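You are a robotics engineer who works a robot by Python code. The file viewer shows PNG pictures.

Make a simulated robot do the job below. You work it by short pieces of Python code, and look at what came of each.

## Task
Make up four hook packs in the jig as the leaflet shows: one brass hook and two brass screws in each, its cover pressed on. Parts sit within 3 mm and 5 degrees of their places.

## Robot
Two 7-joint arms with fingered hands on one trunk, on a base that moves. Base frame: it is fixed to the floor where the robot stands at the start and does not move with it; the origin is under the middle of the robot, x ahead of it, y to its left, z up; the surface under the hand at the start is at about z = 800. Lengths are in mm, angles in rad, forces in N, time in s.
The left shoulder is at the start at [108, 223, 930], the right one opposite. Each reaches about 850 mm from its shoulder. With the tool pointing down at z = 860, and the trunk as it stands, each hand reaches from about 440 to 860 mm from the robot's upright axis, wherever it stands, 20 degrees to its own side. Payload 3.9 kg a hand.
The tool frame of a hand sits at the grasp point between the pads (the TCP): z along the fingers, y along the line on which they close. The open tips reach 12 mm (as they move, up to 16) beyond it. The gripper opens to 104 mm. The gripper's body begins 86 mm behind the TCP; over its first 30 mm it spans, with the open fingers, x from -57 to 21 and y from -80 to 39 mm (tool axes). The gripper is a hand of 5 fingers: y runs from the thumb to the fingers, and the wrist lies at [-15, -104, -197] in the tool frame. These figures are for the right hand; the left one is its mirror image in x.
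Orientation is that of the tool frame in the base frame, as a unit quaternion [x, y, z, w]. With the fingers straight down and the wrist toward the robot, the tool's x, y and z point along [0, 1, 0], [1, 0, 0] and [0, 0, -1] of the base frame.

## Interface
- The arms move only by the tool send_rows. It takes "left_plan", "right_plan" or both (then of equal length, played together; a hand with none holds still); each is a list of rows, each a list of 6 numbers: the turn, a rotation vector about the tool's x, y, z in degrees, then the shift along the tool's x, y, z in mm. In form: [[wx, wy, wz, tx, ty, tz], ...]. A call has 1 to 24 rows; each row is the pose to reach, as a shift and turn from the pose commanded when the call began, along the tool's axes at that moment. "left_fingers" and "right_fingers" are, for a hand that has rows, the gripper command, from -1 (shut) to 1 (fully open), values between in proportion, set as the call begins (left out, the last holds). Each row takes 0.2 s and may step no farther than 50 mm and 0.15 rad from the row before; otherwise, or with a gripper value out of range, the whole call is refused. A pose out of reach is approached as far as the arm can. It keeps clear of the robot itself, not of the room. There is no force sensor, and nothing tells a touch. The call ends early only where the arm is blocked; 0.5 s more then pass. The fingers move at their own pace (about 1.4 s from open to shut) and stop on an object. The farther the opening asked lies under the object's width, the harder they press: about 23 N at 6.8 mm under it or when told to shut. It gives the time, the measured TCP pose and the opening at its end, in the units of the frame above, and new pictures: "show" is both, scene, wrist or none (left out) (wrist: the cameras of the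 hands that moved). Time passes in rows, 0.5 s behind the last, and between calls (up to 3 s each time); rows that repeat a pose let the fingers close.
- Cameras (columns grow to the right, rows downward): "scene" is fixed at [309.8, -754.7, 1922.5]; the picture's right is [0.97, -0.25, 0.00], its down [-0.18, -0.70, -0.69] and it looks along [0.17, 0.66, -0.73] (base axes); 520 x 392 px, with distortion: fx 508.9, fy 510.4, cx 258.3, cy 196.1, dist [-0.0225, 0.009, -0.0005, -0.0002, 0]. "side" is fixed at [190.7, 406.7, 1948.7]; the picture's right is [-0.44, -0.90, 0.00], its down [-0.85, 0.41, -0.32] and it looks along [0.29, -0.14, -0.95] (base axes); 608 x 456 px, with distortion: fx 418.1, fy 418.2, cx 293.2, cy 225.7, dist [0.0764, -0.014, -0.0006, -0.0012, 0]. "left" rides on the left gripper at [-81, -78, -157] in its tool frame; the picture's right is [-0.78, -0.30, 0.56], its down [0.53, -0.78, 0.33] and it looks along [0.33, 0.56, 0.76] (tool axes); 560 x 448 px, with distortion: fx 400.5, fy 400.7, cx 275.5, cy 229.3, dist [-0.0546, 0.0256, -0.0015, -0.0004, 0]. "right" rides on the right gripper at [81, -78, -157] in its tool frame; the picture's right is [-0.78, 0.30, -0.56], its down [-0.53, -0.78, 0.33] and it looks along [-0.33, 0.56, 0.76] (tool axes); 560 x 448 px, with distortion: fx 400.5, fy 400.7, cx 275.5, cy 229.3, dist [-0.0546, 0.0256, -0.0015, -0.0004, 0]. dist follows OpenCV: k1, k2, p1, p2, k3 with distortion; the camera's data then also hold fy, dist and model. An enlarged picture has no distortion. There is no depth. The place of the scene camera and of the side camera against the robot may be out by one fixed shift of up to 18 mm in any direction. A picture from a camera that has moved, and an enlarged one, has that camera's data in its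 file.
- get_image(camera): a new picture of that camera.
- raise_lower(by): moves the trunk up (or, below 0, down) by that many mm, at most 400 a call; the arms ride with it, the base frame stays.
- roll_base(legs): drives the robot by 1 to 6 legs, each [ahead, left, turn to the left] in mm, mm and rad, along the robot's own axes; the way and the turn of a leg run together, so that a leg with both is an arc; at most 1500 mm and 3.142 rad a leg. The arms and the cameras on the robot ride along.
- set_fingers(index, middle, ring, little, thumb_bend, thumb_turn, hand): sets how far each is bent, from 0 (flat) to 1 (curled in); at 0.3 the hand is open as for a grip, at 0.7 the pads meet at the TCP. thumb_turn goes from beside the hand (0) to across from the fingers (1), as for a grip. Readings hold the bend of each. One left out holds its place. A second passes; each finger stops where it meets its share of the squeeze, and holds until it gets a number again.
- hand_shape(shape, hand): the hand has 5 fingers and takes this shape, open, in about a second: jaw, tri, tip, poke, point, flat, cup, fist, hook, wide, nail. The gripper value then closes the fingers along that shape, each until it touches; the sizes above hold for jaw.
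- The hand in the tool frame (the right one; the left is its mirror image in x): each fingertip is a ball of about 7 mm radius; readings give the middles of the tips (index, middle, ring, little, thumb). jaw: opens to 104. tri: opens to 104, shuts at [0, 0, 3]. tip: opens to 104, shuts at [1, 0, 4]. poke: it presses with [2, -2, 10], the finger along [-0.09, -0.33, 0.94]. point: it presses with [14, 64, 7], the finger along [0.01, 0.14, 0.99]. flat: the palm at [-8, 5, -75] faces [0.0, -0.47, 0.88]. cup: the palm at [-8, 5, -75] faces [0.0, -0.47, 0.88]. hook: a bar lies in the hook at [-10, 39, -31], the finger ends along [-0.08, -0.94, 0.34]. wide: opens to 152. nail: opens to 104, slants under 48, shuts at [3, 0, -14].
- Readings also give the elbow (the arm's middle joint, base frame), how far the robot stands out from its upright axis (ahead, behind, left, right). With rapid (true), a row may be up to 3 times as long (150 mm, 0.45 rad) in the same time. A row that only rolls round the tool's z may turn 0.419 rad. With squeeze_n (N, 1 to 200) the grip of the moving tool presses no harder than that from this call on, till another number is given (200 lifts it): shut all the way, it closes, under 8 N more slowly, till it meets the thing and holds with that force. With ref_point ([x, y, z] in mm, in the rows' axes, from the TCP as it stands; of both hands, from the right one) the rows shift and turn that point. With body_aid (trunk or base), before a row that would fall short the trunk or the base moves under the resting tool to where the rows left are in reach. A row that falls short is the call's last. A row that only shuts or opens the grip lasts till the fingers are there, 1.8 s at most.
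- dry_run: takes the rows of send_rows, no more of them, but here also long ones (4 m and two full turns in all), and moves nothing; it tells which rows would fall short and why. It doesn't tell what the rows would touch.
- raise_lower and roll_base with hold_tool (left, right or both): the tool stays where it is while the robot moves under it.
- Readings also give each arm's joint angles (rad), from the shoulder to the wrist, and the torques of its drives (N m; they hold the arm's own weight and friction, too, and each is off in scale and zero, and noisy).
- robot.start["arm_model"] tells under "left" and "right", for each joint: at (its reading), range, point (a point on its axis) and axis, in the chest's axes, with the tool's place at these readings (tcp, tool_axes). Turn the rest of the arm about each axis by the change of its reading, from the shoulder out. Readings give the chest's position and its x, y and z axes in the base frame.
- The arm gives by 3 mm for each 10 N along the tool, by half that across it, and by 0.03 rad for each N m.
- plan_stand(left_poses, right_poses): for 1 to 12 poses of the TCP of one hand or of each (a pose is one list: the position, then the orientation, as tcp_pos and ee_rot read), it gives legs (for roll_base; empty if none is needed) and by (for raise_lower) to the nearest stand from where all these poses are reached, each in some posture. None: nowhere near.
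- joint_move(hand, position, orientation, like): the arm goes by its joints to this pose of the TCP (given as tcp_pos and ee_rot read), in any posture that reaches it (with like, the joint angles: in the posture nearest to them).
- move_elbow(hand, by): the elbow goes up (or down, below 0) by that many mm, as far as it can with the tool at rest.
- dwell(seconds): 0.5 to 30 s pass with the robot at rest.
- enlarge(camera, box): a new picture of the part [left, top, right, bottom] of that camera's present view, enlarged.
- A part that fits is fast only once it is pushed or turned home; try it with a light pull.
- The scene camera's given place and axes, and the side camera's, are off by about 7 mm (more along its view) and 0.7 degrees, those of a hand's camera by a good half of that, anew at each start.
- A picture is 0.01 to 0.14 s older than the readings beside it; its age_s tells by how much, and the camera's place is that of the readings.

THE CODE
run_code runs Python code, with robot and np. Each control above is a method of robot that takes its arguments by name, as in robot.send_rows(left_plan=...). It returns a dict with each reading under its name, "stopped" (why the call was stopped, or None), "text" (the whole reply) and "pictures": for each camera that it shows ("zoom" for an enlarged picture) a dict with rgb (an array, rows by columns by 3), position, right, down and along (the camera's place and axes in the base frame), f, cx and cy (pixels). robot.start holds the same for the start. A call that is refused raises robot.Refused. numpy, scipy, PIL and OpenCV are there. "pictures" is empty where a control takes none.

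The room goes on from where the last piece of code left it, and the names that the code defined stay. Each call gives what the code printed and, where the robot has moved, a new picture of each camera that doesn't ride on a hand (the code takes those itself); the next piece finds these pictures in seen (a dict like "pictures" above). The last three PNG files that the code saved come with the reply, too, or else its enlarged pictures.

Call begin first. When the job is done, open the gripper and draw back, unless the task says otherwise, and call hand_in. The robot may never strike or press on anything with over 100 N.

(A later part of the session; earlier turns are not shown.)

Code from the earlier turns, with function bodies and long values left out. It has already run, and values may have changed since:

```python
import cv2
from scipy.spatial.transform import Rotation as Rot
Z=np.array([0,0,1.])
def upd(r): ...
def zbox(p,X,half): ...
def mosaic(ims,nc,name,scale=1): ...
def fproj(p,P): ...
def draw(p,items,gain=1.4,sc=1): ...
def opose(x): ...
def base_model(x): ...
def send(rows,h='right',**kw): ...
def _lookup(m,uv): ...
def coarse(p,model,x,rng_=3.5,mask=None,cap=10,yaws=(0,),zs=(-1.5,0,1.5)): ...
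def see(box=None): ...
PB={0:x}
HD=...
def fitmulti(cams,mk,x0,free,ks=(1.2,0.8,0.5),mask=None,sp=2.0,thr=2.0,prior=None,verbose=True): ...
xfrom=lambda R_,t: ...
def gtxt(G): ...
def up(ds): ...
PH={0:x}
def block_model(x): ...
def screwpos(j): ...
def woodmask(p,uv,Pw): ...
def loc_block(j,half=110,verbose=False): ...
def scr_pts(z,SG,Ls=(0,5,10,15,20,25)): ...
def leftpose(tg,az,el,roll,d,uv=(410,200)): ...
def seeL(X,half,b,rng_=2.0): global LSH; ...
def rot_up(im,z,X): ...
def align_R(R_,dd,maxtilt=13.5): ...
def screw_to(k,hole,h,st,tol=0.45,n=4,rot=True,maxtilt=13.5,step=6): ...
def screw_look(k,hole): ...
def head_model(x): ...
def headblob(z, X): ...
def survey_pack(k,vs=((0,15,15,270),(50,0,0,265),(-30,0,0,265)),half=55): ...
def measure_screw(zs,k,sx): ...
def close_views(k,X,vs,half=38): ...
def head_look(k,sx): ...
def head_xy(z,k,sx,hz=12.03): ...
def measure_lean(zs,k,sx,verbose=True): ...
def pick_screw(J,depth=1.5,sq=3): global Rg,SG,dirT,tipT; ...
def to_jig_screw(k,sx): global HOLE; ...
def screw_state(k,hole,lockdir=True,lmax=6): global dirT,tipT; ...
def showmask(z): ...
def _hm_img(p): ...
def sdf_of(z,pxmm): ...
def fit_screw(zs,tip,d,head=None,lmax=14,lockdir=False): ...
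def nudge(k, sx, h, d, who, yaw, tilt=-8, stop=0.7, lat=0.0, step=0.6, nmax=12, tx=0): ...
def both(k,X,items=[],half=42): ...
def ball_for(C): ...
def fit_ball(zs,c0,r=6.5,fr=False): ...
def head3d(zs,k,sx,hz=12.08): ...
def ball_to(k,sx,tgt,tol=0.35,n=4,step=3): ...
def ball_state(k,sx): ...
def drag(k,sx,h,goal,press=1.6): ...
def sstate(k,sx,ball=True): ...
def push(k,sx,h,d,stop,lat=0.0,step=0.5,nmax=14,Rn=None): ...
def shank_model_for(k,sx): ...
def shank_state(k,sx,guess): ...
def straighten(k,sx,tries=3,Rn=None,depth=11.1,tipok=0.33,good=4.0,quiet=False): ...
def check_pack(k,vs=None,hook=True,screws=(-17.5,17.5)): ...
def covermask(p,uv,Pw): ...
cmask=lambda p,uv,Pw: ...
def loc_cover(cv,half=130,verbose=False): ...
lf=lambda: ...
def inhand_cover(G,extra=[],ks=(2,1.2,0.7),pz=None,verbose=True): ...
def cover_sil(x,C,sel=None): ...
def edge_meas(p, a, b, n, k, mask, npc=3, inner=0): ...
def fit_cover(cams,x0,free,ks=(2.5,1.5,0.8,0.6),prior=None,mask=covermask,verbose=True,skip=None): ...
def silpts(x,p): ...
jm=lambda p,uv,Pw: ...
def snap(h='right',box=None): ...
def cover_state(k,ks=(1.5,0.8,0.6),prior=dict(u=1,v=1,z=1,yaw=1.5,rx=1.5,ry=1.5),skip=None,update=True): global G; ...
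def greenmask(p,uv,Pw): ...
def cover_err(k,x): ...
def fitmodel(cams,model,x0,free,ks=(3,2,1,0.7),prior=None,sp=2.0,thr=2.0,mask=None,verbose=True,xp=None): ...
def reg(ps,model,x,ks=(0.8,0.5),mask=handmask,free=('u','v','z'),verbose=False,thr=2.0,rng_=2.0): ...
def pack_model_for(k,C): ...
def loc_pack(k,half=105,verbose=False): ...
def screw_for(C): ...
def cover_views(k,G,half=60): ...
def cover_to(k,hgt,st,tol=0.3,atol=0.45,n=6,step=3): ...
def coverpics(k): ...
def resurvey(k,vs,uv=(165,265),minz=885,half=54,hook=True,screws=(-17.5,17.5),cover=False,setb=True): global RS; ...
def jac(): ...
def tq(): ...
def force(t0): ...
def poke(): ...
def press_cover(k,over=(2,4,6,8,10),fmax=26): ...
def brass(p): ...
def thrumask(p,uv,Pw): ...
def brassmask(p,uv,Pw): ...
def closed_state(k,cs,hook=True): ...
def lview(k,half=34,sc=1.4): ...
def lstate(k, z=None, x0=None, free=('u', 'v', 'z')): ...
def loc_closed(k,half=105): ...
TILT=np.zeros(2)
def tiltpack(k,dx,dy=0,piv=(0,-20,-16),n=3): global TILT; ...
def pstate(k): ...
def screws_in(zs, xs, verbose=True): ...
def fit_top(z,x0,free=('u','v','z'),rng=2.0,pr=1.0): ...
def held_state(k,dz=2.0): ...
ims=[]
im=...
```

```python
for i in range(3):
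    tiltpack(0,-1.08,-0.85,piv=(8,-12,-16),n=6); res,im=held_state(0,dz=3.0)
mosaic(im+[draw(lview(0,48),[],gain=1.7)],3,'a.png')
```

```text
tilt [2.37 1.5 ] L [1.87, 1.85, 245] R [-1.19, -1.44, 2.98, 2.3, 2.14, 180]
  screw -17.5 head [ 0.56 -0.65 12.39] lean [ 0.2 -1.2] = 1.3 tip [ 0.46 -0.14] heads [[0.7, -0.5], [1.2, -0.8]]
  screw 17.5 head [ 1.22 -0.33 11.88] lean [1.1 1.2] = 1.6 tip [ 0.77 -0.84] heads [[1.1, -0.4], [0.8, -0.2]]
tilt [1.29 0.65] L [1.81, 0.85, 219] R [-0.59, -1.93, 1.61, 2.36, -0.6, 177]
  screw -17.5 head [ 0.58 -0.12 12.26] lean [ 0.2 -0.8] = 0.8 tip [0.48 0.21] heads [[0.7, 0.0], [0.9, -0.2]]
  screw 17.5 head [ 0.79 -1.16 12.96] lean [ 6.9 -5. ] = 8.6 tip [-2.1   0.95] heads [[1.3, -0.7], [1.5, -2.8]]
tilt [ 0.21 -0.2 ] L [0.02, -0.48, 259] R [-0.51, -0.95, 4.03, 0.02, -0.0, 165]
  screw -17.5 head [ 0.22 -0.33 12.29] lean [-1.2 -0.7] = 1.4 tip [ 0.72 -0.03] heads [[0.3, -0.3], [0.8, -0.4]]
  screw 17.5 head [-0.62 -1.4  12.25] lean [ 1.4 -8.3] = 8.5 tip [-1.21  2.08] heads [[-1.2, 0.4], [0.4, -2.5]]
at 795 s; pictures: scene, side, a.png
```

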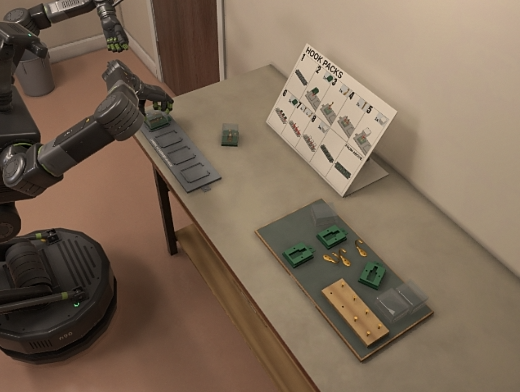

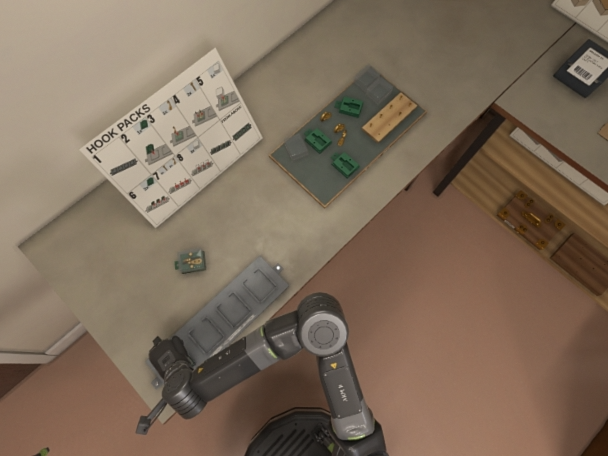

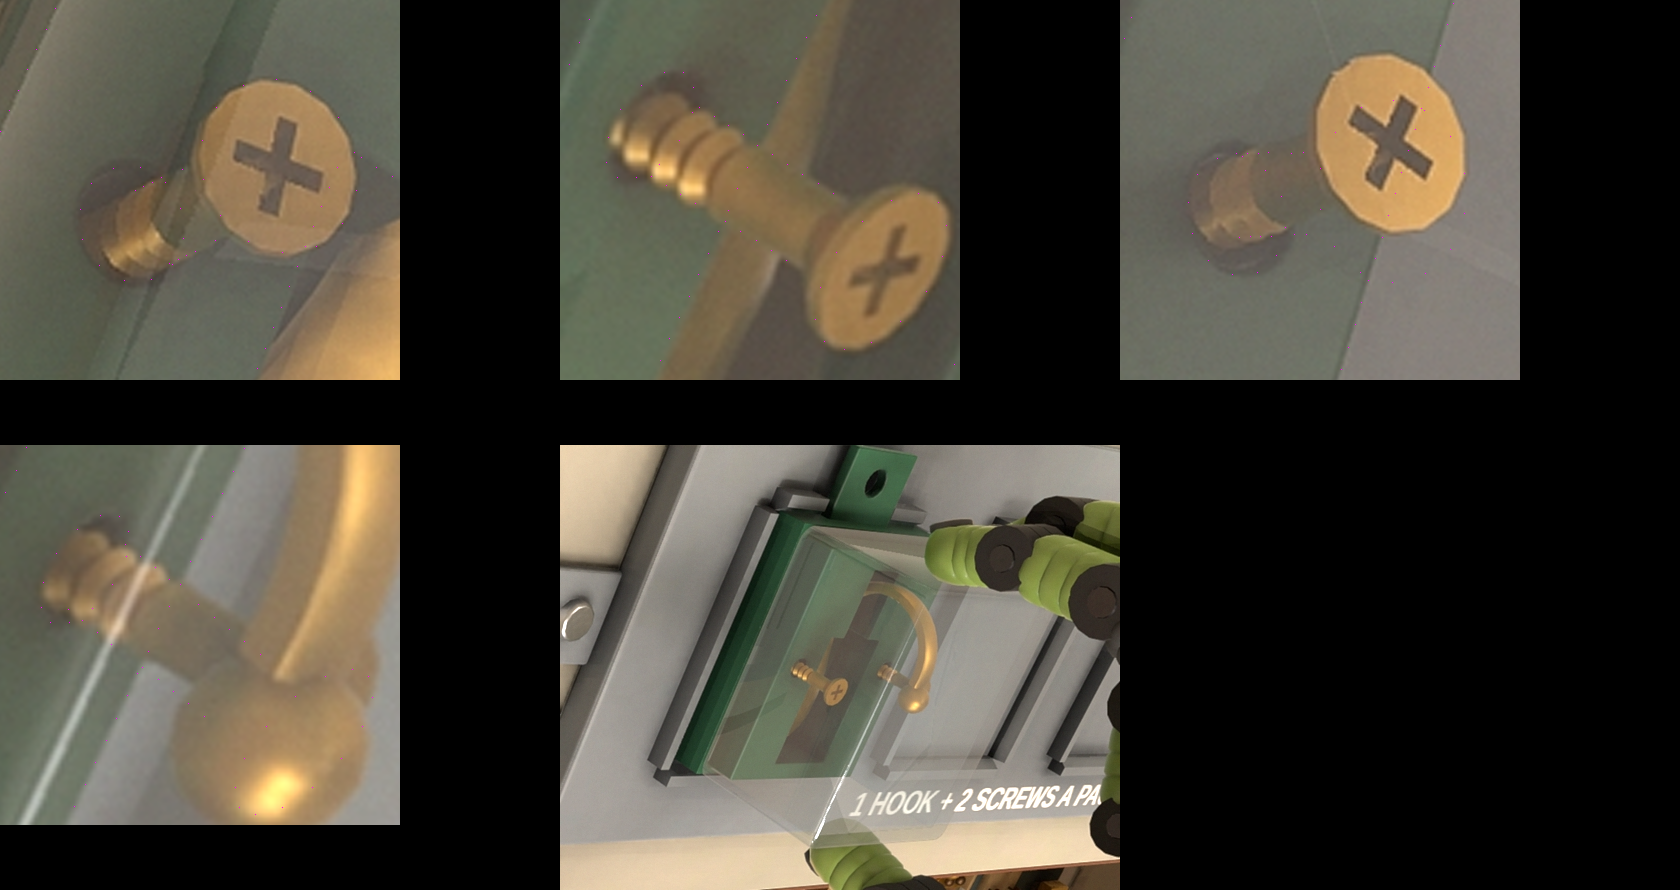

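```python
def hookmask_img(z,xb_,k):
    Rb0,tb0=opose(PB[k]); Rh,th=opose(PH[k]); Rb,tb=opose(xb_); M=Rb@Rb0.T; Rh,th=M@Rh,M@(th-tb0)+tb
    m=np.zeros(z['rgb'].shape[:2],np.uint8); px=z['f']/np.linalg.norm(z['position']-tb)
    pts=[((0,HD['by'],HD['bz']),5.4)]+[((0,HD['cy']+HD['R']*np.cos(a),HD['cz']+HD['R']*np.sin(a)),4.0) for a in np.radians(np.linspace(-20,150,30))]
    for q_,r in pts:
        uv=fproj(z,np.array([th+Rh@np.array(q_)]))[0]; cv2.circle(m,(int(uv[0]),int(uv[1])),int(r*px),1,-1)
    return m>0
def screws_in(zs,xs,k,verbose=True):
    Rb,tb=opose(xs[0]); z2=[]
    for z,x in zip(zs,xs):
        Ri,ti=opose(x); M=Rb@Ri.T; y=dict(z); y['position']=M@(np.array(z['position'])-ti)+tb
        for a in('right','down','along'): y[a]=M@np.array(z[a])
        y['_hk']=hookmask_img(y,xs[0],k) if k in PH else np.zeros(z['rgb'].shape[:2],bool); z2.append(y)
    PB['t']=xs[0]; res=[]; ims=[]
    for sx in(-17.5,17.5):
        H=tb+Rb@[sx,0,0]; free=[z for z in z2 if not _lookup(z['_hk'],fproj(z,np.array([H+Rb@[0,0,12]])))[0]] or z2
        hs=np.array([head_xy(z,'t',sx)[0] for z in free]); h=np.median(hs,0)
        x=xfrom(Rb@Rot.from_rotvec([-h[1]/20,h[0]/20,0]).as_matrix(),H+Rb@np.r_[h,12.1]); x.update(r=1.57,r2=1.64,hr=3.48)
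        x=fitmulti(z2,screw_for,x,['u','v','z','rx','ry'] if len(free)>1 else ['u','v','rx','ry'],ks=(0.6,0.4),mask=lambda p,uv,Pw: brassmask(p,uv,Pw)&~_lookup(p['_hk'],uv),sp=0.25,verbose=False); Ro,to=opose(x); n=Rb.T@Ro[:,2]
        res.append((Rb.T@(to-H),np.degrees(n[:2]),(Rb.T@(to-Ro[:,2]*24-H))[:2]))
        if verbose: print('  screw',sx,'head',(Rb.T@(to-H)).round(2),'lean',np.degrees(n[:2]).round(1),'= %.1f'%np.degrees(np.arccos(n[2])),'tip',res[-1][2].round(2),'heads',hs.round(1).tolist())
        for z in z2:
            sc=24/(z['f']/np.linalg.norm(z['position']-H)); im=draw(z,[screw_for(z['position'])(x),base_model(dict(xs[0],toponly=True))],gain=1.7,sc=sc); uv=fproj(z,np.array([tb+Rb@[sx,0,6]]))[0]*sc
            x0,y0=int(uv[0]-200),int(uv[1]-190); ims.append(np.ascontiguousarray(np.pad(im,((300,300),(300,300),(0,0)))[y0+300:y0+680,x0+300:x0+700]))
    del PB['t']
    return res,ims
def held_state(k,dz=2.0):
    Rb,tb=opose(PB[k]); x0=xfrom(Rot.from_rotvec(Rb@np.radians([*TILT,0])).as_matrix()@Rb,tb+Z*dz)
    zl=lview(k); p=see(); zr=see(zbox(p,tb+Z*5,50))
    xl=fit_top(zl,dict(x0,z=x0['z']+2),('u','v','z','rx','ry')); xr=fit_top(zr,dict(x0,rx=xl['rx'],ry=xl['ry']),('u','v','z'),rng=3)
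    print('tilt',TILT.round(2),'L',[round(xl[a]-PB[k].get(a,0),2) for a in('u','v','z','rx','ry','_n')],'R',[round(xr[a]-PB[k].get(a,0),2) for a in('u','v','z','_n')])
    return screws_in([zr,zl],[xr,xl],k)
print(HD)
send([[0]*6]*3); res,im=held_state(0,dz=2.5); res,im=held_state(0,dz=2.5); mosaic(im,4,'a.png')
```

```text
{'cy': 18.61146763735186, 'cz': 16.59281104138906, 'R': 14.65359829179605, 'bw': 2.8422133258527547, 'bt': 1.5756502246514683, 'by': 13.289976919422092, 'bz': 31.804161865659985, 'br': 3.4347184651028857, 'pz': 1.6543629656087704, 'hz': 2.697964152230564, 'hr': 2.294974523155513, 'w0': 3.4802764964857684, 'w1': 6.365289714866833, 'w2': 7.718942555673153, 'w3': 8.3253383886491, 'w4': 7.974218054643155, 'w5': 6.6004283709019695, 'w6': 5.095272796954644, 'w7': 3.530433683255606, 'y0': -13.465680921921635}
tilt [ 0.21 -0.2 ] L [-0.07, 0.78, 5.28, -0.01, -0.49, 231] R [-0.24, -1.18, 3.37, 220]
  screw -17.5 head [ 0.4  -0.26 12.16] lean [-0.3 -0.2] = 0.3 tip [ 0.5  -0.17] heads [[0.5, -0.2], [0.6, -0.3]]
  screw 17.5 head [-1.17  1.68 12.1 ] lean [-2.7  4.8] = 5.5 tip [-0.04 -0.33] heads [[-1.1, 1.7]]
tilt [ 0.21 -0.2 ] L [-0.09, 0.74, 5.25, -0.02, -0.49, 256] R [-0.24, -1.18, 3.38, 229]
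  screw -17.5 head [ 0.39 -0.28 12.29] lean [-0.3 -0.5] = 0.6 tip [ 0.53 -0.07] heads [[0.5, -0.2], [0.9, -0.4]]
  screw 17.5 head [-1.18  1.67 12.1 ] lean [-2.6  4.7] = 5.4 tip [-0.09 -0.3 ] heads [[-1.1, 1.7]]
at 796 s; pictures: scene, side, a.png
```

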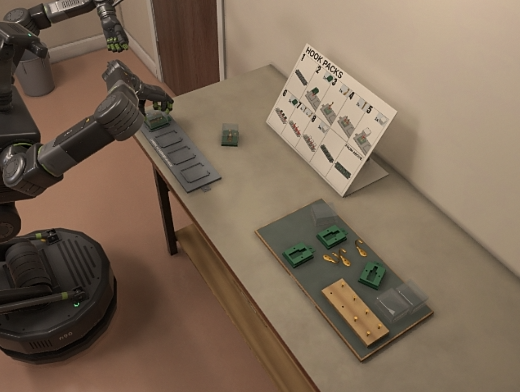

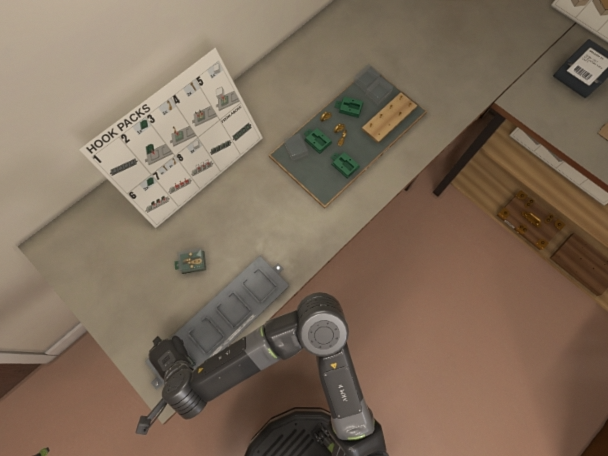

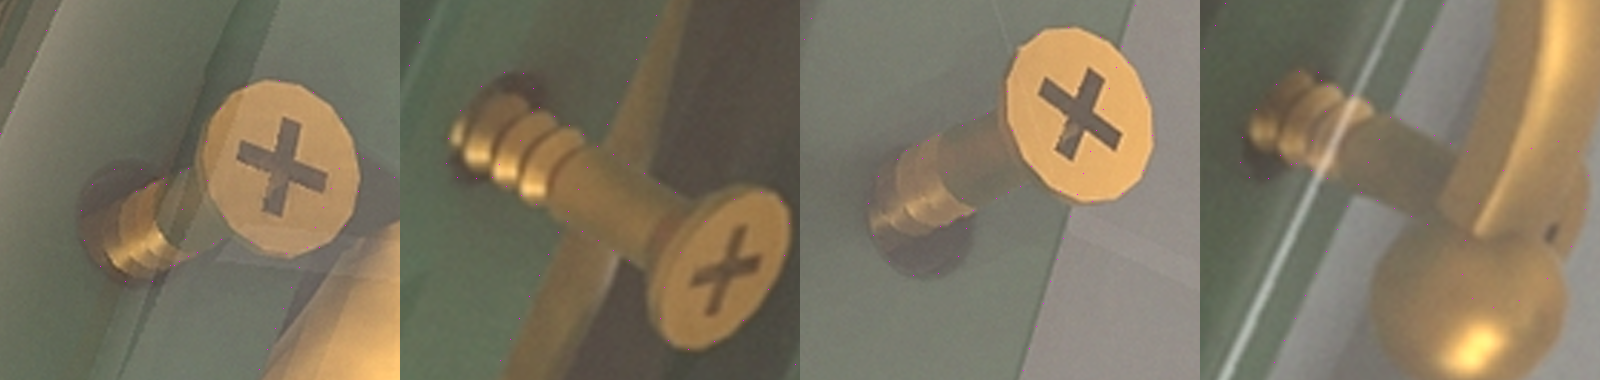

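```python
def held_state(k,dz=2.0):
    global LT
    Rb,tb=opose(PB[k]); x0=xfrom(Rot.from_rotvec(Rb@np.radians([*TILT,0])).as_matrix()@Rb,tb+Z*dz)
    zl=lview(k); p=see(); zr=see(zbox(p,tb+Z*5,50))
    xl=fit_top(zl,dict(x0,z=x0['z']+2),('u','v','z','rx','ry')); xr=fit_top(zr,dict(x0,rx=xl['rx'],ry=xl['ry']),('u','v','z'),rng=3); LT=np.array([xl['rx'],xl['ry']])
    print('tilt',TILT.round(2),'L',[round(xl[a]-PB[k].get(a,0),2) for a in('u','v','z','rx','ry','_n')],'R',[round(xr[a]-PB[k].get(a,0),2) for a in('u','v','z','_n')])
    return screws_in([zr,zl],[xr,xl],k)
up((-0.3,-0.6,-0.9,-0.9))
tiltpack(0,1.4,0.6,piv=(10,-25,-16),n=5); res,im=held_state(0)
tiltpack(0,1.2,0.5,piv=(10,-25,-16),n=5); res,im=held_state(0)
for i in range(4):
    if np.linalg.norm(res[1][1])<4: break
    tiltpack(0,0.35,0.1,piv=(10,-25,-16),n=2); send([[0]*6]*2); res,im=held_state(0,dz=3)
mosaic(im,4,'a.png')
```

```text
tilt [1.61 0.4 ] L [-0.91, 0.89, 4.89, 1.82, 0.41, 224] R [-1.2, -1.85, 3.34, 165]
  screw -17.5 head [ 0.11 -0.48 12.25] lean [-1.8 -1.8] = 2.6 tip [0.88 0.29] heads [[0.1, -0.5], [0.7, -0.5]]
  screw 17.5 head [-1.24  1.68 12.1 ] lean [-3.2  4.7] = 5.7 tip [ 0.12 -0.27] heads [[-1.2, 1.7]]
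tilt [2.81 0.9 ] L [-0.83, 0.25, 5.89, 3.01, 0.16, 259] R [-0.75, -1.83, 3.26, 173]
  screw -17.5 head [ 0.68 -0.49 12.32] lean [ 1.  -0.8] = 1.3 tip [ 0.25 -0.14] heads [[0.8, -0.3], [1.1, -0.7]]
  screw 17.5 head [-0.6 -0.7 12.1] lean [-1.3 -0.3] = 1.3 tip [-0.08 -0.57] heads [[-0.6, -0.7]]
at 800 s; pictures: scene, side, a.png
```

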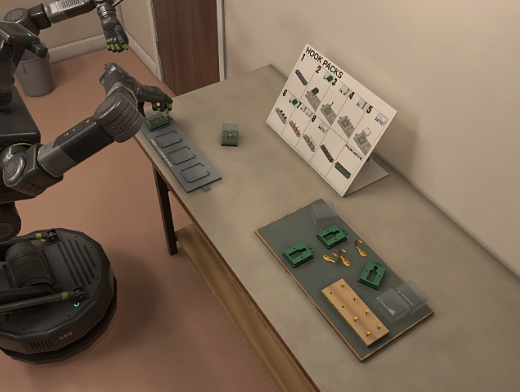

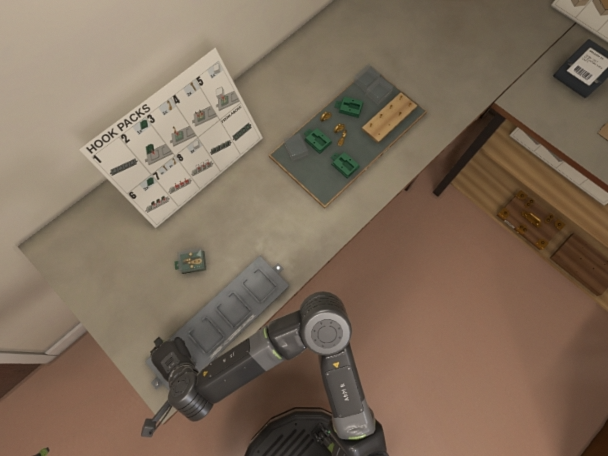

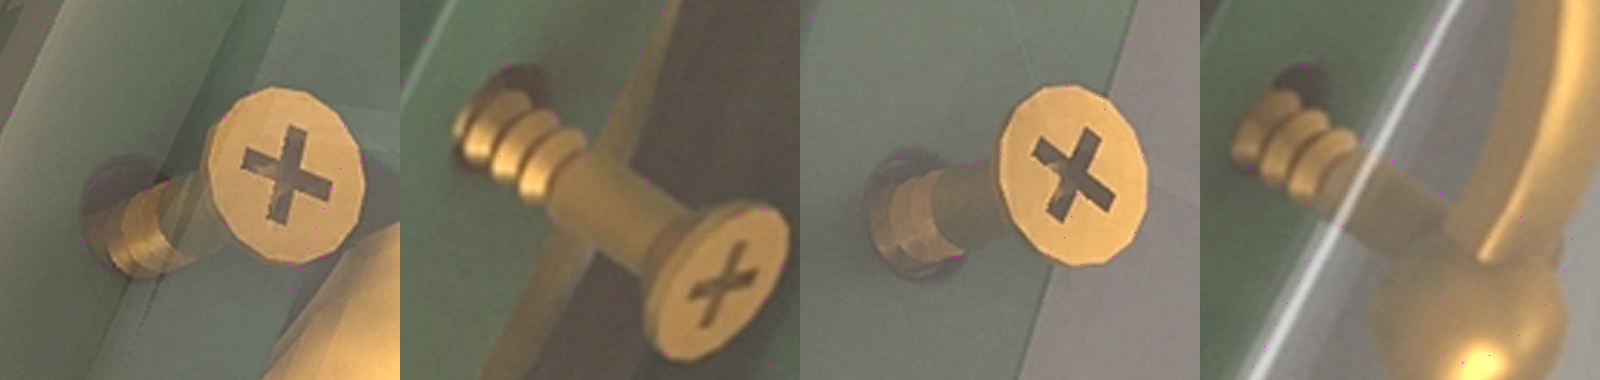

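```python
send([[0]*6]*8); res,im=held_state(0,dz=3)
for d in((-0.9,0),(-0.7,-0.2)):
    tiltpack(0,*d,piv=(10,-25,-16),n=6); send([[0]*6]*10); res,im=held_state(0,dz=2.5)
mosaic(im,4,'a.png')
```

```text
tilt [2.81 0.9 ] L [-0.87, 0.33, 5.89, 2.98, 0.15, 242] R [-0.73, -1.91, 3.05, 192]
  screw -17.5 head [ 0.68 -0.49 12.34] lean [ 1.3 -0.7] = 1.5 tip [ 0.14 -0.19] heads [[0.8, -0.3], [1.1, -0.7]]
  screw 17.5 head [-0.6  -0.71 12.1 ] lean [-1.2 -0. ] = 1.2 tip [-0.11 -0.7 ] heads [[-0.6, -0.7]]
tilt [1.91 0.9 ] L [-1.08, 0.68, 4.81, 1.11, 2.14, 247] R [-0.35, -0.38, 2.43, 130]
  screw -17.5 head [ 0.65 -0.51 12.3 ] lean [ 0.1 -1.7] = 1.7 tip [0.61 0.21] heads [[0.7, -0.4], [1.2, -0.6]]
  screw 17.5 head [ 1.08 -0.69 12.1 ] lean [ 2.2 -0.9] = 2.4 tip [ 0.16 -0.31] heads [[1.1, -0.7]]
tilt [1.21 0.7 ] L [-0.39, 0.52, 5.27, 0.78, 1.43, 265] R [-0.01, -1.62, 3.1, 190]
  screw -17.5 head [ 0.68 -0.07 12.28] lean [ 0.2 -0.5] = 0.6 tip [0.61 0.16] heads [[0.7, -0.0], [1.2, -0.2]]
  screw 17.5 head [ 1.06 -0.59 12.1 ] lean [ 2.5 -0.5] = 2.6 tip [ 0.   -0.36] heads [[1.1, -0.6]]
at 810 s; pictures: scene, side, a.png
```

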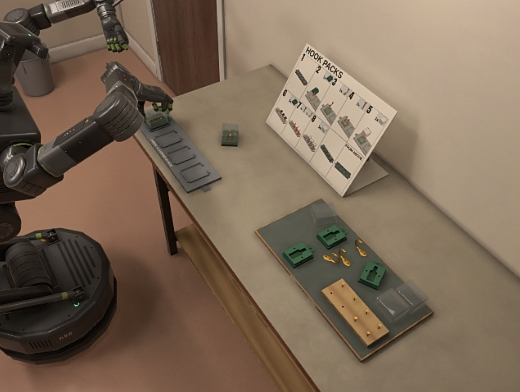

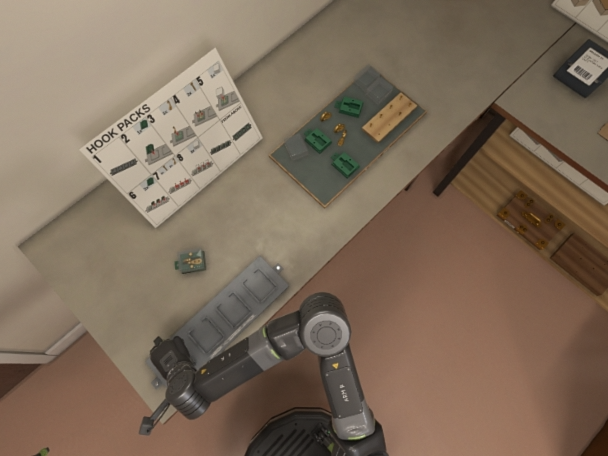

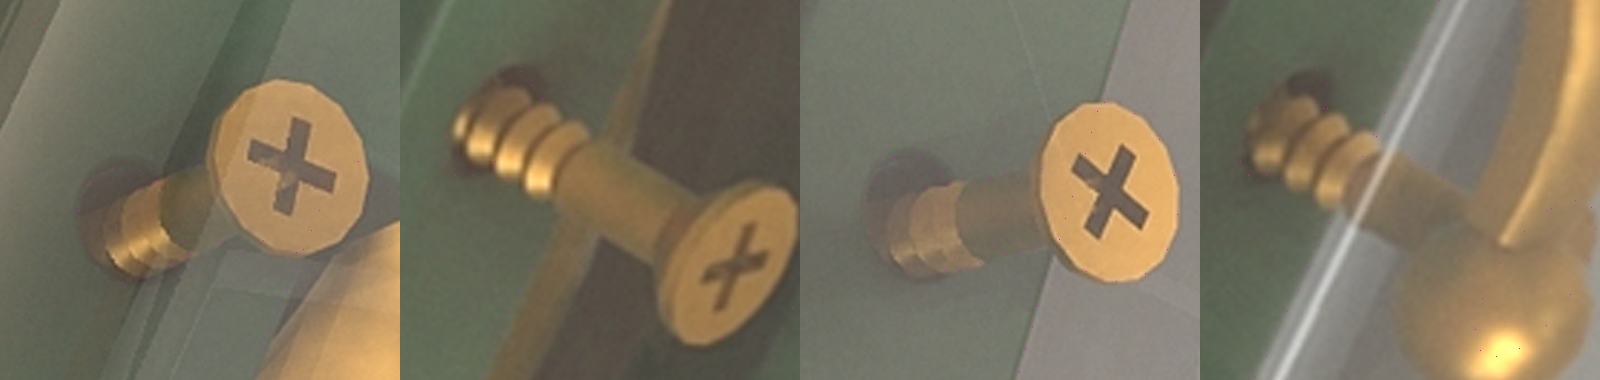

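```python
t0=tq(); up(list(-np.arange(0.2,1.5,0.2))+[-1.4]*3); res,im=held_state(0,dz=1.2); print(force(t0))
tiltpack(0,-0.5,-0.5,piv=(27,-33,-16),n=6); up([-0.2,-0.4,-0.6,-0.6,-0.6]); res,im=held_state(0,dz=0.5); print(force(t0))
mosaic(im+[draw(lview(0,48),[],gain=1.7)],3,'a.png')
```

```text
tilt [1.21 0.7 ] L [-0.44, 0.64, 4.59, 0.98, 1.0, 213] R [-0.81, -1.68, 2.87, 196]
  screw -17.5 head [ 0.4  -0.04 12.24] lean [-1.5 -1.2] = 2.0 tip [1.04 0.48] heads [[0.4, -0.1], [1.0, -0.0]]
  screw 17.5 head [ 0.91 -0.57 12.1 ] lean [ 1.8 -0.8] = 2.0 tip [ 0.16 -0.23] heads [[1.0, -0.5]]
[-0.9    0.664  0.736]
tilt [0.71 0.2 ] L [-0.65, 0.66, 2.73, 0.17, 0.49, 239] R [-0.03, -0.59, 0.48, 164]
  screw -17.5 head [ 0.52  0.   12.26] lean [-0.2 -0.1] = 0.2 tip [0.59 0.05] heads [[0.6, 0.1], [1.0, -0.1]]
  screw 17.5 head [ 1.    0.06 12.1 ] lean [1.7 1.1] = 2.1 tip [ 0.28 -0.42] heads [[1.0, 0.1]]
[-0.262  0.036 -0.004]
at 815 s; pictures: scene, side, a.png
```

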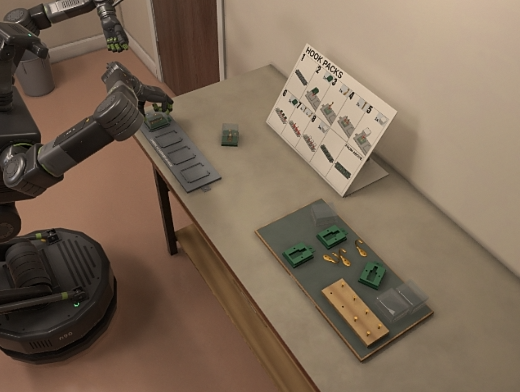

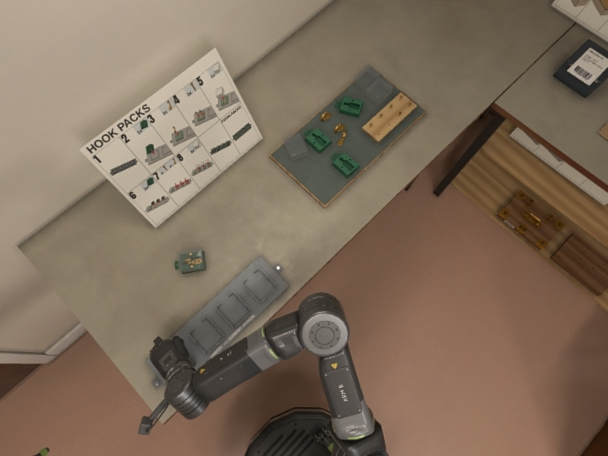

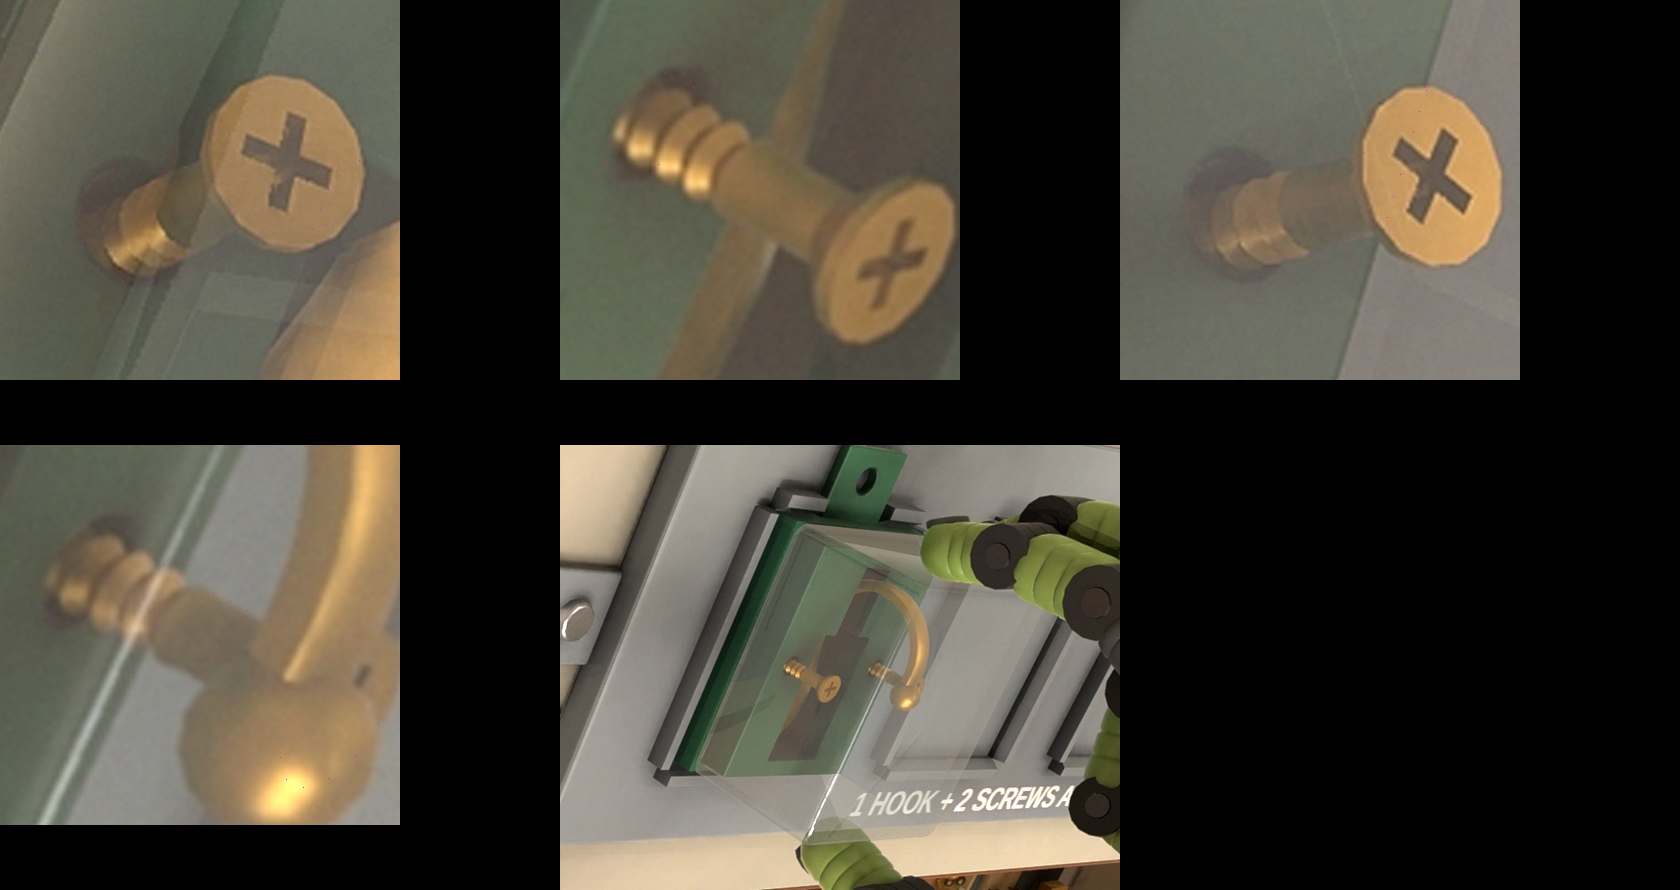

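```python
TILT[:]=0
for i in range(3):
    upd(robot.dwell(seconds=2)); res,im=held_state(0,dz=0)
mosaic(im,4,'a.png')
```

```text
tilt [0. 0.] L [-0.65, 0.59, 2.67, 0.06, 0.35, 254] R [-0.02, -0.58, 0.45, 197]
  screw -17.5 head [ 0.54 -0.04 12.25] lean [-0.  -0.1] = 0.1 tip [0.56 0.  ] heads [[0.6, 0.0], [1.0, -0.1]]
  screw 17.5 head [ 1.01  0.52 12.1 ] lean [2.  2.2] = 3.0 tip [ 0.17 -0.41] heads [[1.0, 0.6]]
tilt [0. 0.] L [-0.66, 0.6, 2.75, 0.03, 0.3, 227] R [-0.03, -0.58, 0.46, 178]
  screw -17.5 head [ 0.54 -0.05 12.27] lean [ 0.  -0.1] = 0.1 tip [0.54 0.01] heads [[0.6, 0.0], [1.0, -0.2]]
  screw 17.5 head [ 0.99  1.64 12.1 ] lean [2.1 4.6] = 5.1 tip [ 0.1  -0.29] heads [[1.1, 1.7]]
tilt [0. 0.] L [-0.69, 0.43, 2.55, 0.02, 0.25, 248] R [-0.02, -0.6, 0.45, 204]
  screw -17.5 head [ 0.53 -0.05 12.28] lean [-0.1 -0.1] = 0.2 tip [0.56 0.02] heads [[0.6, 0.0], [1.0, -0.1]]
  screw 17.5 head [ 0.98  1.62 12.1 ] lean [1.9 4.4] = 4.8 tip [ 0.18 -0.22] heads [[1.0, 1.7]]
at 821 s; pictures: scene, side, a.png
```

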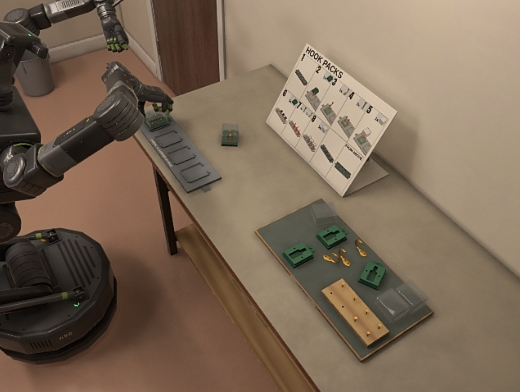

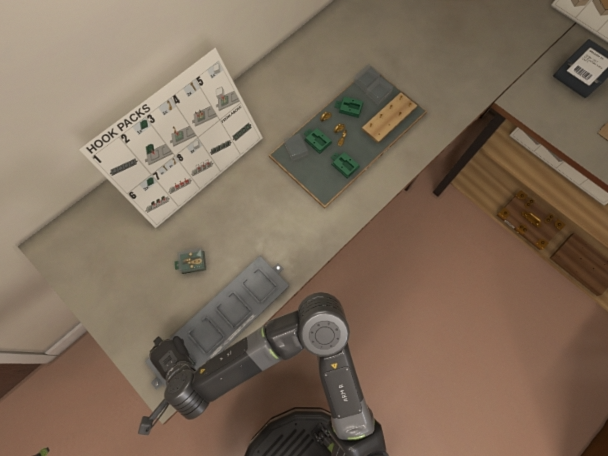

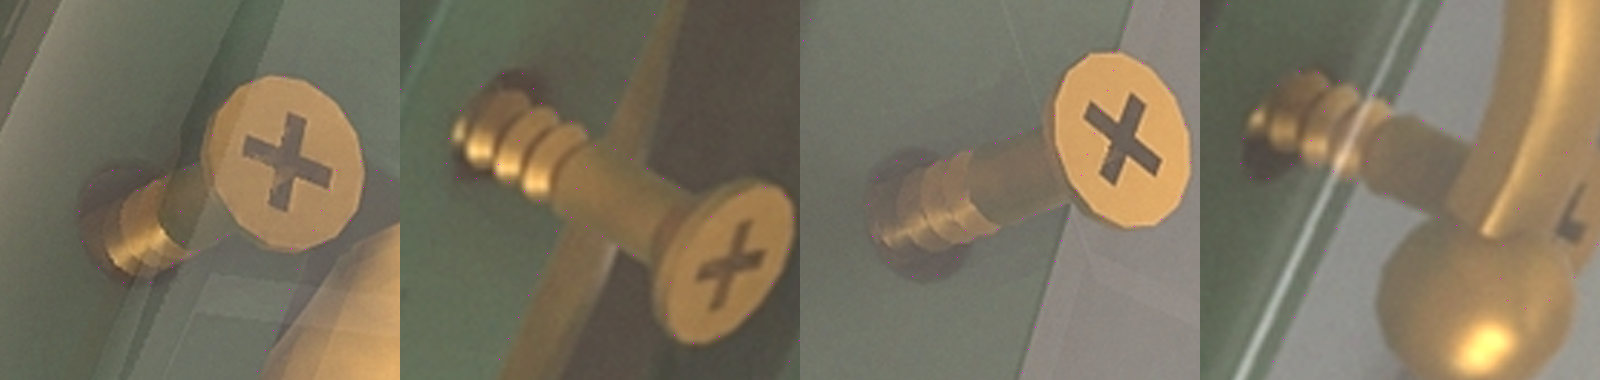

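```python
t0=tq(); up([-0.3,-0.6,-0.9,-0.9]); res,im=held_state(0,dz=0); print(force(t0))
for d in(1.0,1.0,0.7,0.4,0.4,0.4):
    tiltpack(0,d,0,piv=(0,-31,-16),n=4); send([[0]*6]*2); res,im=held_state(0,dz=TILT[0]*0.55); print(force(t0))
    if res[1][0][1]<0.5: break
mosaic(im+[draw(lview(0,48),[],gain=1.7)],3,'a.png')
```

```text
tilt [0. 0.] L [-0.63, 0.64, 2.47, 0.21, -0.03, 268] R [-0.7, -1.24, 0.2, 185]
  screw -17.5 head [ 0.46 -0.13 12.26] lean [-0.2 -0.4] = 0.4 tip [0.56 0.03] heads [[0.5, -0.1], [0.9, -0.2]]
  screw 17.5 head [ 0.94  1.62 12.1 ] lean [2.  4.6] = 5.0 tip [ 0.08 -0.31] heads [[1.0, 1.7]]
[-1.378 -1.321  2.689]
tilt [1. 0.] L [-1.03, 0.71, 2.42, 0.24, -0.07, 264] R [-0.66, -0.48, -0.58, 208]
  screw -17.5 head [ 0.42 -0.12 12.3 ] lean [-0.1 -0.3] = 0.3 tip [ 0.48 -0.01] heads [[0.5, -0.0], [0.9, -0.2]]
  screw 17.5 head [ 0.95  1.58 12.1 ] lean [2.  4.4] = 4.9 tip [ 0.1  -0.26] heads [[1.0, 1.6]]
[-0.099 -1.106  1.613]
tilt [2. 0.] L [-1.7, 0.53, 2.82, 0.92, 0.01, 258] R [-1.79, -1.44, 0.96, 147]
  screw -17.5 head [ 0.44 -0.16 12.27] lean [-0.2 -0.5] = 0.5 tip [0.52 0.05] heads [[0.5, -0.1], [0.9, -0.3]]
  screw 17.5 head [ 0.91  1.57 12.1 ] lean [1.9 4.3] = 4.7 tip [ 0.12 -0.23] heads [[1.0, 1.6]]
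[0.859 0.22  0.887]
tilt [2.7 0. ] L [-1.54, 0.71, 3.51, 1.88, 0.51, 225] R [-1.75, -0.73, 1.84, 151]
  screw -17.5 head [ 0.54 -0.47 12.25] lean [-0.4 -1.5] = 1.6 tip [0.71 0.16] heads [[0.6, -0.4], [1.0, -0.5]]
  screw 17.5 head [ 0.92  1.71 12.1 ] lean [1.4 4.4] = 4.6 tip [ 0.35 -0.15] heads [[1.0, 1.7]]
[1.039 0.644 1.09 ]
tilt [3.1 0. ] L [-1.62, 1.19, 3.67, 2.17, 0.47, 251] R [-1.62, -0.42, 1.84, 206]
  screw -17.5 head [ 0.36 -0.51 12.25] lean [-1.  -1.6] = 1.9 tip [0.76 0.17] heads [[0.4, -0.5], [0.9, -0.6]]
  screw 17.5 head [ 0.83  1.69 12.1 ] lean [1.2 4.2] = 4.4 tip [ 0.31 -0.06] heads [[0.9, 1.7]]
[ 0.452 -0.456  1.344]
tilt [3.5 0. ] L [-2.16, 1.23, 3.96, 2.41, 0.37, 245] R [-2.02, -0.69, 1.5, 159]
  screw -17.5 head [ 0.38 -0.45 12.26] lean [-0.9 -1.5] = 1.7 tip [0.74 0.18] heads [[0.4, -0.4], [0.9, -0.5]]
  screw 17.5 head [ 0.75 -0.53 12.1 ] lean [ 1.6 -1.7] = 2.4 tip [0.07 0.2 ] heads [[0.8, -0.5]]
[-0.503 -0.079  1.222]
at 831 s; pictures: scene, side, a.png
```

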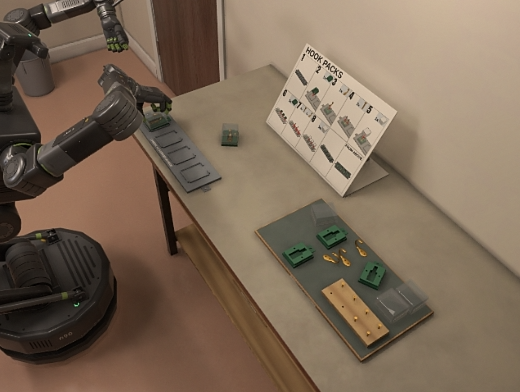

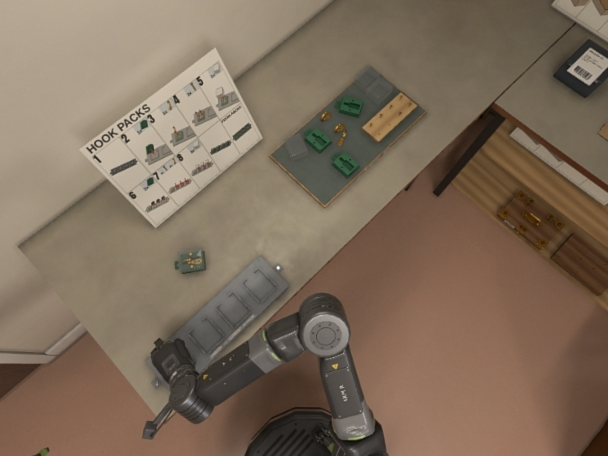

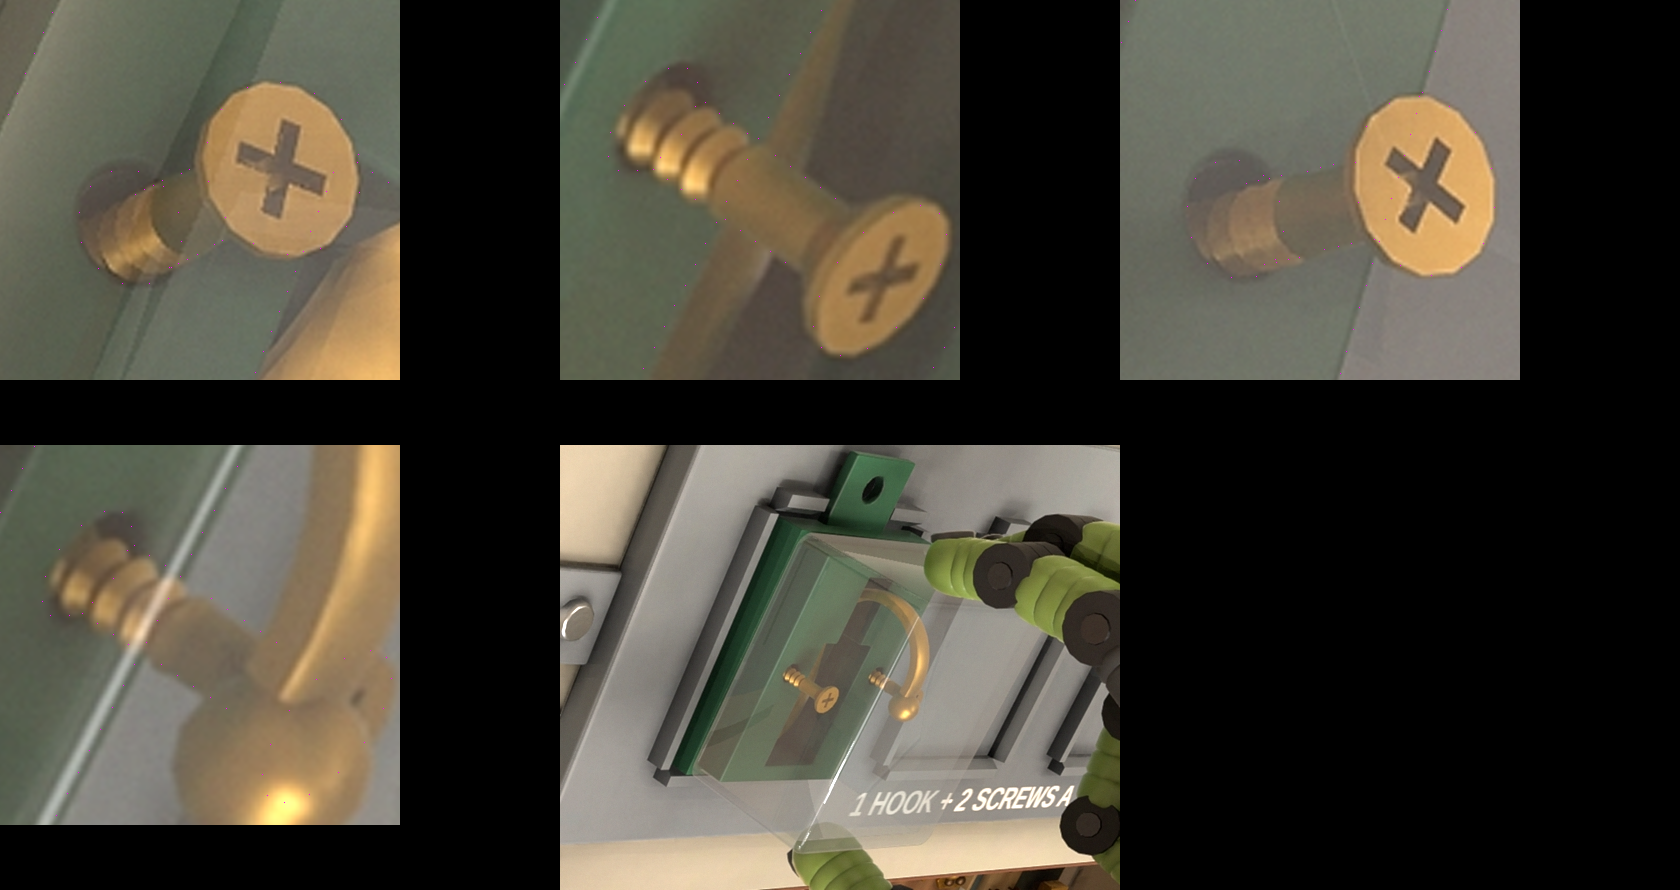

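```python
upd(robot.dwell(seconds=3)); res,im=held_state(0,dz=1.5)
for d in(-0.8,-0.7):
    tiltpack(0,d,0,piv=(0,-31,-16),n=5); upd(robot.dwell(seconds=3)); res,im=held_state(0,dz=1); print(force(t0))
mosaic(im,4,'a.png')
```

```text
tilt [3.5 0. ] L [-2.09, 1.06, 3.81, 2.44, 0.36, 261] R [-1.83, -0.77, 1.42, 202]
  screw -17.5 head [ 0.35 -0.45 12.26] lean [-1.  -1.6] = 1.9 tip [0.75 0.22] heads [[0.3, -0.4], [0.9, -0.5]]
  screw 17.5 head [ 0.72 -0.55 12.1 ] lean [ 1.4 -2. ] = 2.4 tip [0.12 0.27] heads [[0.8, -0.5]]
tilt [2.7 0. ] L [-1.73, 1.09, 3.57, 2.09, 0.48, 223] R [-2.45, -0.45, 1.66, 138]
  screw -17.5 head [ 0.38 -0.46 12.26] lean [-1.  -1.6] = 1.9 tip [0.81 0.23] heads [[0.4, -0.5], [0.9, -0.5]]
  screw 17.5 head [ 0.75 -0.53 12.1 ] lean [ 1.4 -1.1] = 1.7 tip [ 0.18 -0.08] heads [[0.8, -0.5]]
[ 0.163 -0.303  0.819]
tilt [2. 0.] L [-1.39, 1.2, 3.25, 1.68, 0.6, 234] R [-2.59, -1.79, 2.02, 160]
  screw -17.5 head [ 0.33 -0.42 12.26] lean [-1.2 -1.5] = 1.9 tip [0.84 0.21] heads [[0.3, -0.4], [0.9, -0.5]]
  screw 17.5 head [ 0.72 -0.52 12.1 ] lean [ 1.3 -0.9] = 1.6 tip [ 0.19 -0.13] heads [[0.8, -0.5]]
[ 0.491 -0.117  0.741]
at 843 s; pictures: scene, side, a.png
```

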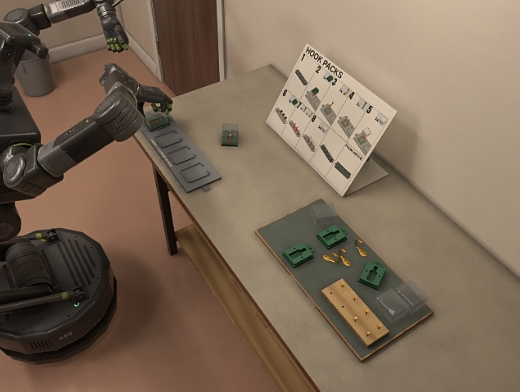

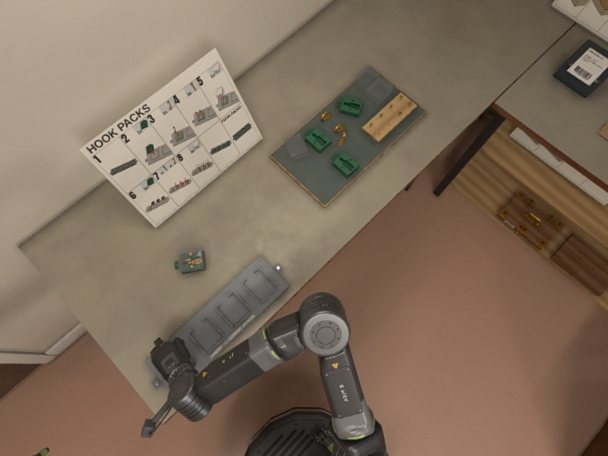

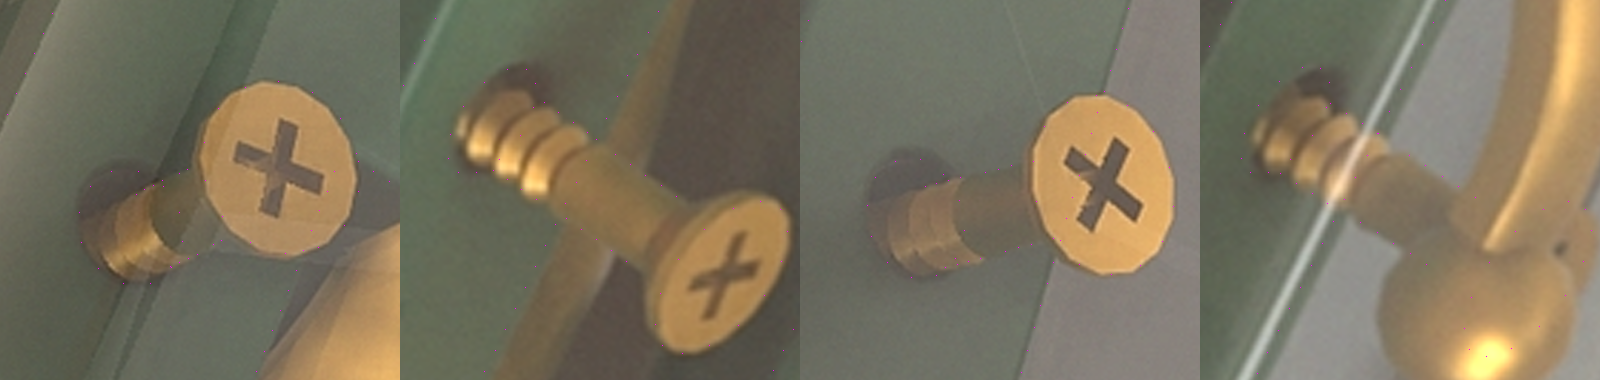

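```python
for d in(-0.7,-0.7,-0.6):
    tiltpack(0,d,-0.08,piv=(0,-31,-16),n=5); upd(robot.dwell(seconds=3)); res,im=held_state(0,dz=0.3); print(force(t0))
upd(robot.dwell(seconds=6)); res,im=held_state(0,dz=0)
mosaic(im,4,'a.png')
```

```text
tilt [ 1.3  -0.08] L [-1.33, 0.61, 2.67, 0.74, -0.06, 254] R [-1.58, -1.72, 0.68, 204]
  screw -17.5 head [ 0.44 -0.2  12.29] lean [-0.1 -0.4] = 0.4 tip [ 0.47 -0.04] heads [[0.5, -0.1], [0.9, -0.3]]
  screw 17.5 head [ 0.17 -0.3  12.1 ] lean [ 0.2 -0.2] = 0.3 tip [ 0.07 -0.21] heads [[0.2, -0.3]]
[ 0.05  -0.346  0.194]
tilt [ 0.6  -0.16] L [-0.97, 0.7, 2.42, 0.24, -0.05, 262] R [-0.81, -1.07, 0.21, 193]
  screw -17.5 head [ 0.39 -0.07 12.3 ] lean [-0.2 -0.2] = 0.2 tip [ 0.46 -0.  ] heads [[0.5, 0.1], [0.9, -0.2]]
  screw 17.5 head [ 0.16 -0.16 12.1 ] lean [0.2 0.4] = 0.4 tip [ 0.09 -0.34] heads [[0.2, -0.1]]
[ 0.194 -0.685  0.626]
tilt [ 0.   -0.24] L [-0.64, 1.12, 2.63, 0.27, -0.04, 227] R [-0.7, -0.46, 0.09, 161]
  screw -17.5 head [ 0.43 -0.05 12.28] lean [-0.2 -0.1] = 0.2 tip [ 0.5  -0.01] heads [[0.5, 0.0], [0.9, -0.2]]
  screw 17.5 head [ 0.17 -0.19 12.1 ] lean [0.3 0.5] = 0.5 tip [ 0.06 -0.38] heads [[0.2, -0.2]]
[0.772 0.585 0.842]
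tilt [ 0.   -0.24] L [-0.65, 0.94, 2.49, 0.23, -0.05, 246] R [-0.7, -0.42, 0.12, 162]
  screw -17.5 head [ 0.44 -0.08 12.27] lean [-0.1 -0.1] = 0.2 tip [ 0.5  -0.02] heads [[0.5, 0.0], [0.9, -0.2]]
  screw 17.5 head [ 0.18 -0.18 12.1 ] lean [0.3 0.4] = 0.5 tip [ 0.07 -0.33] heads [[0.2, -0.1]]
at 863 s; pictures: scene, side, a.png
```

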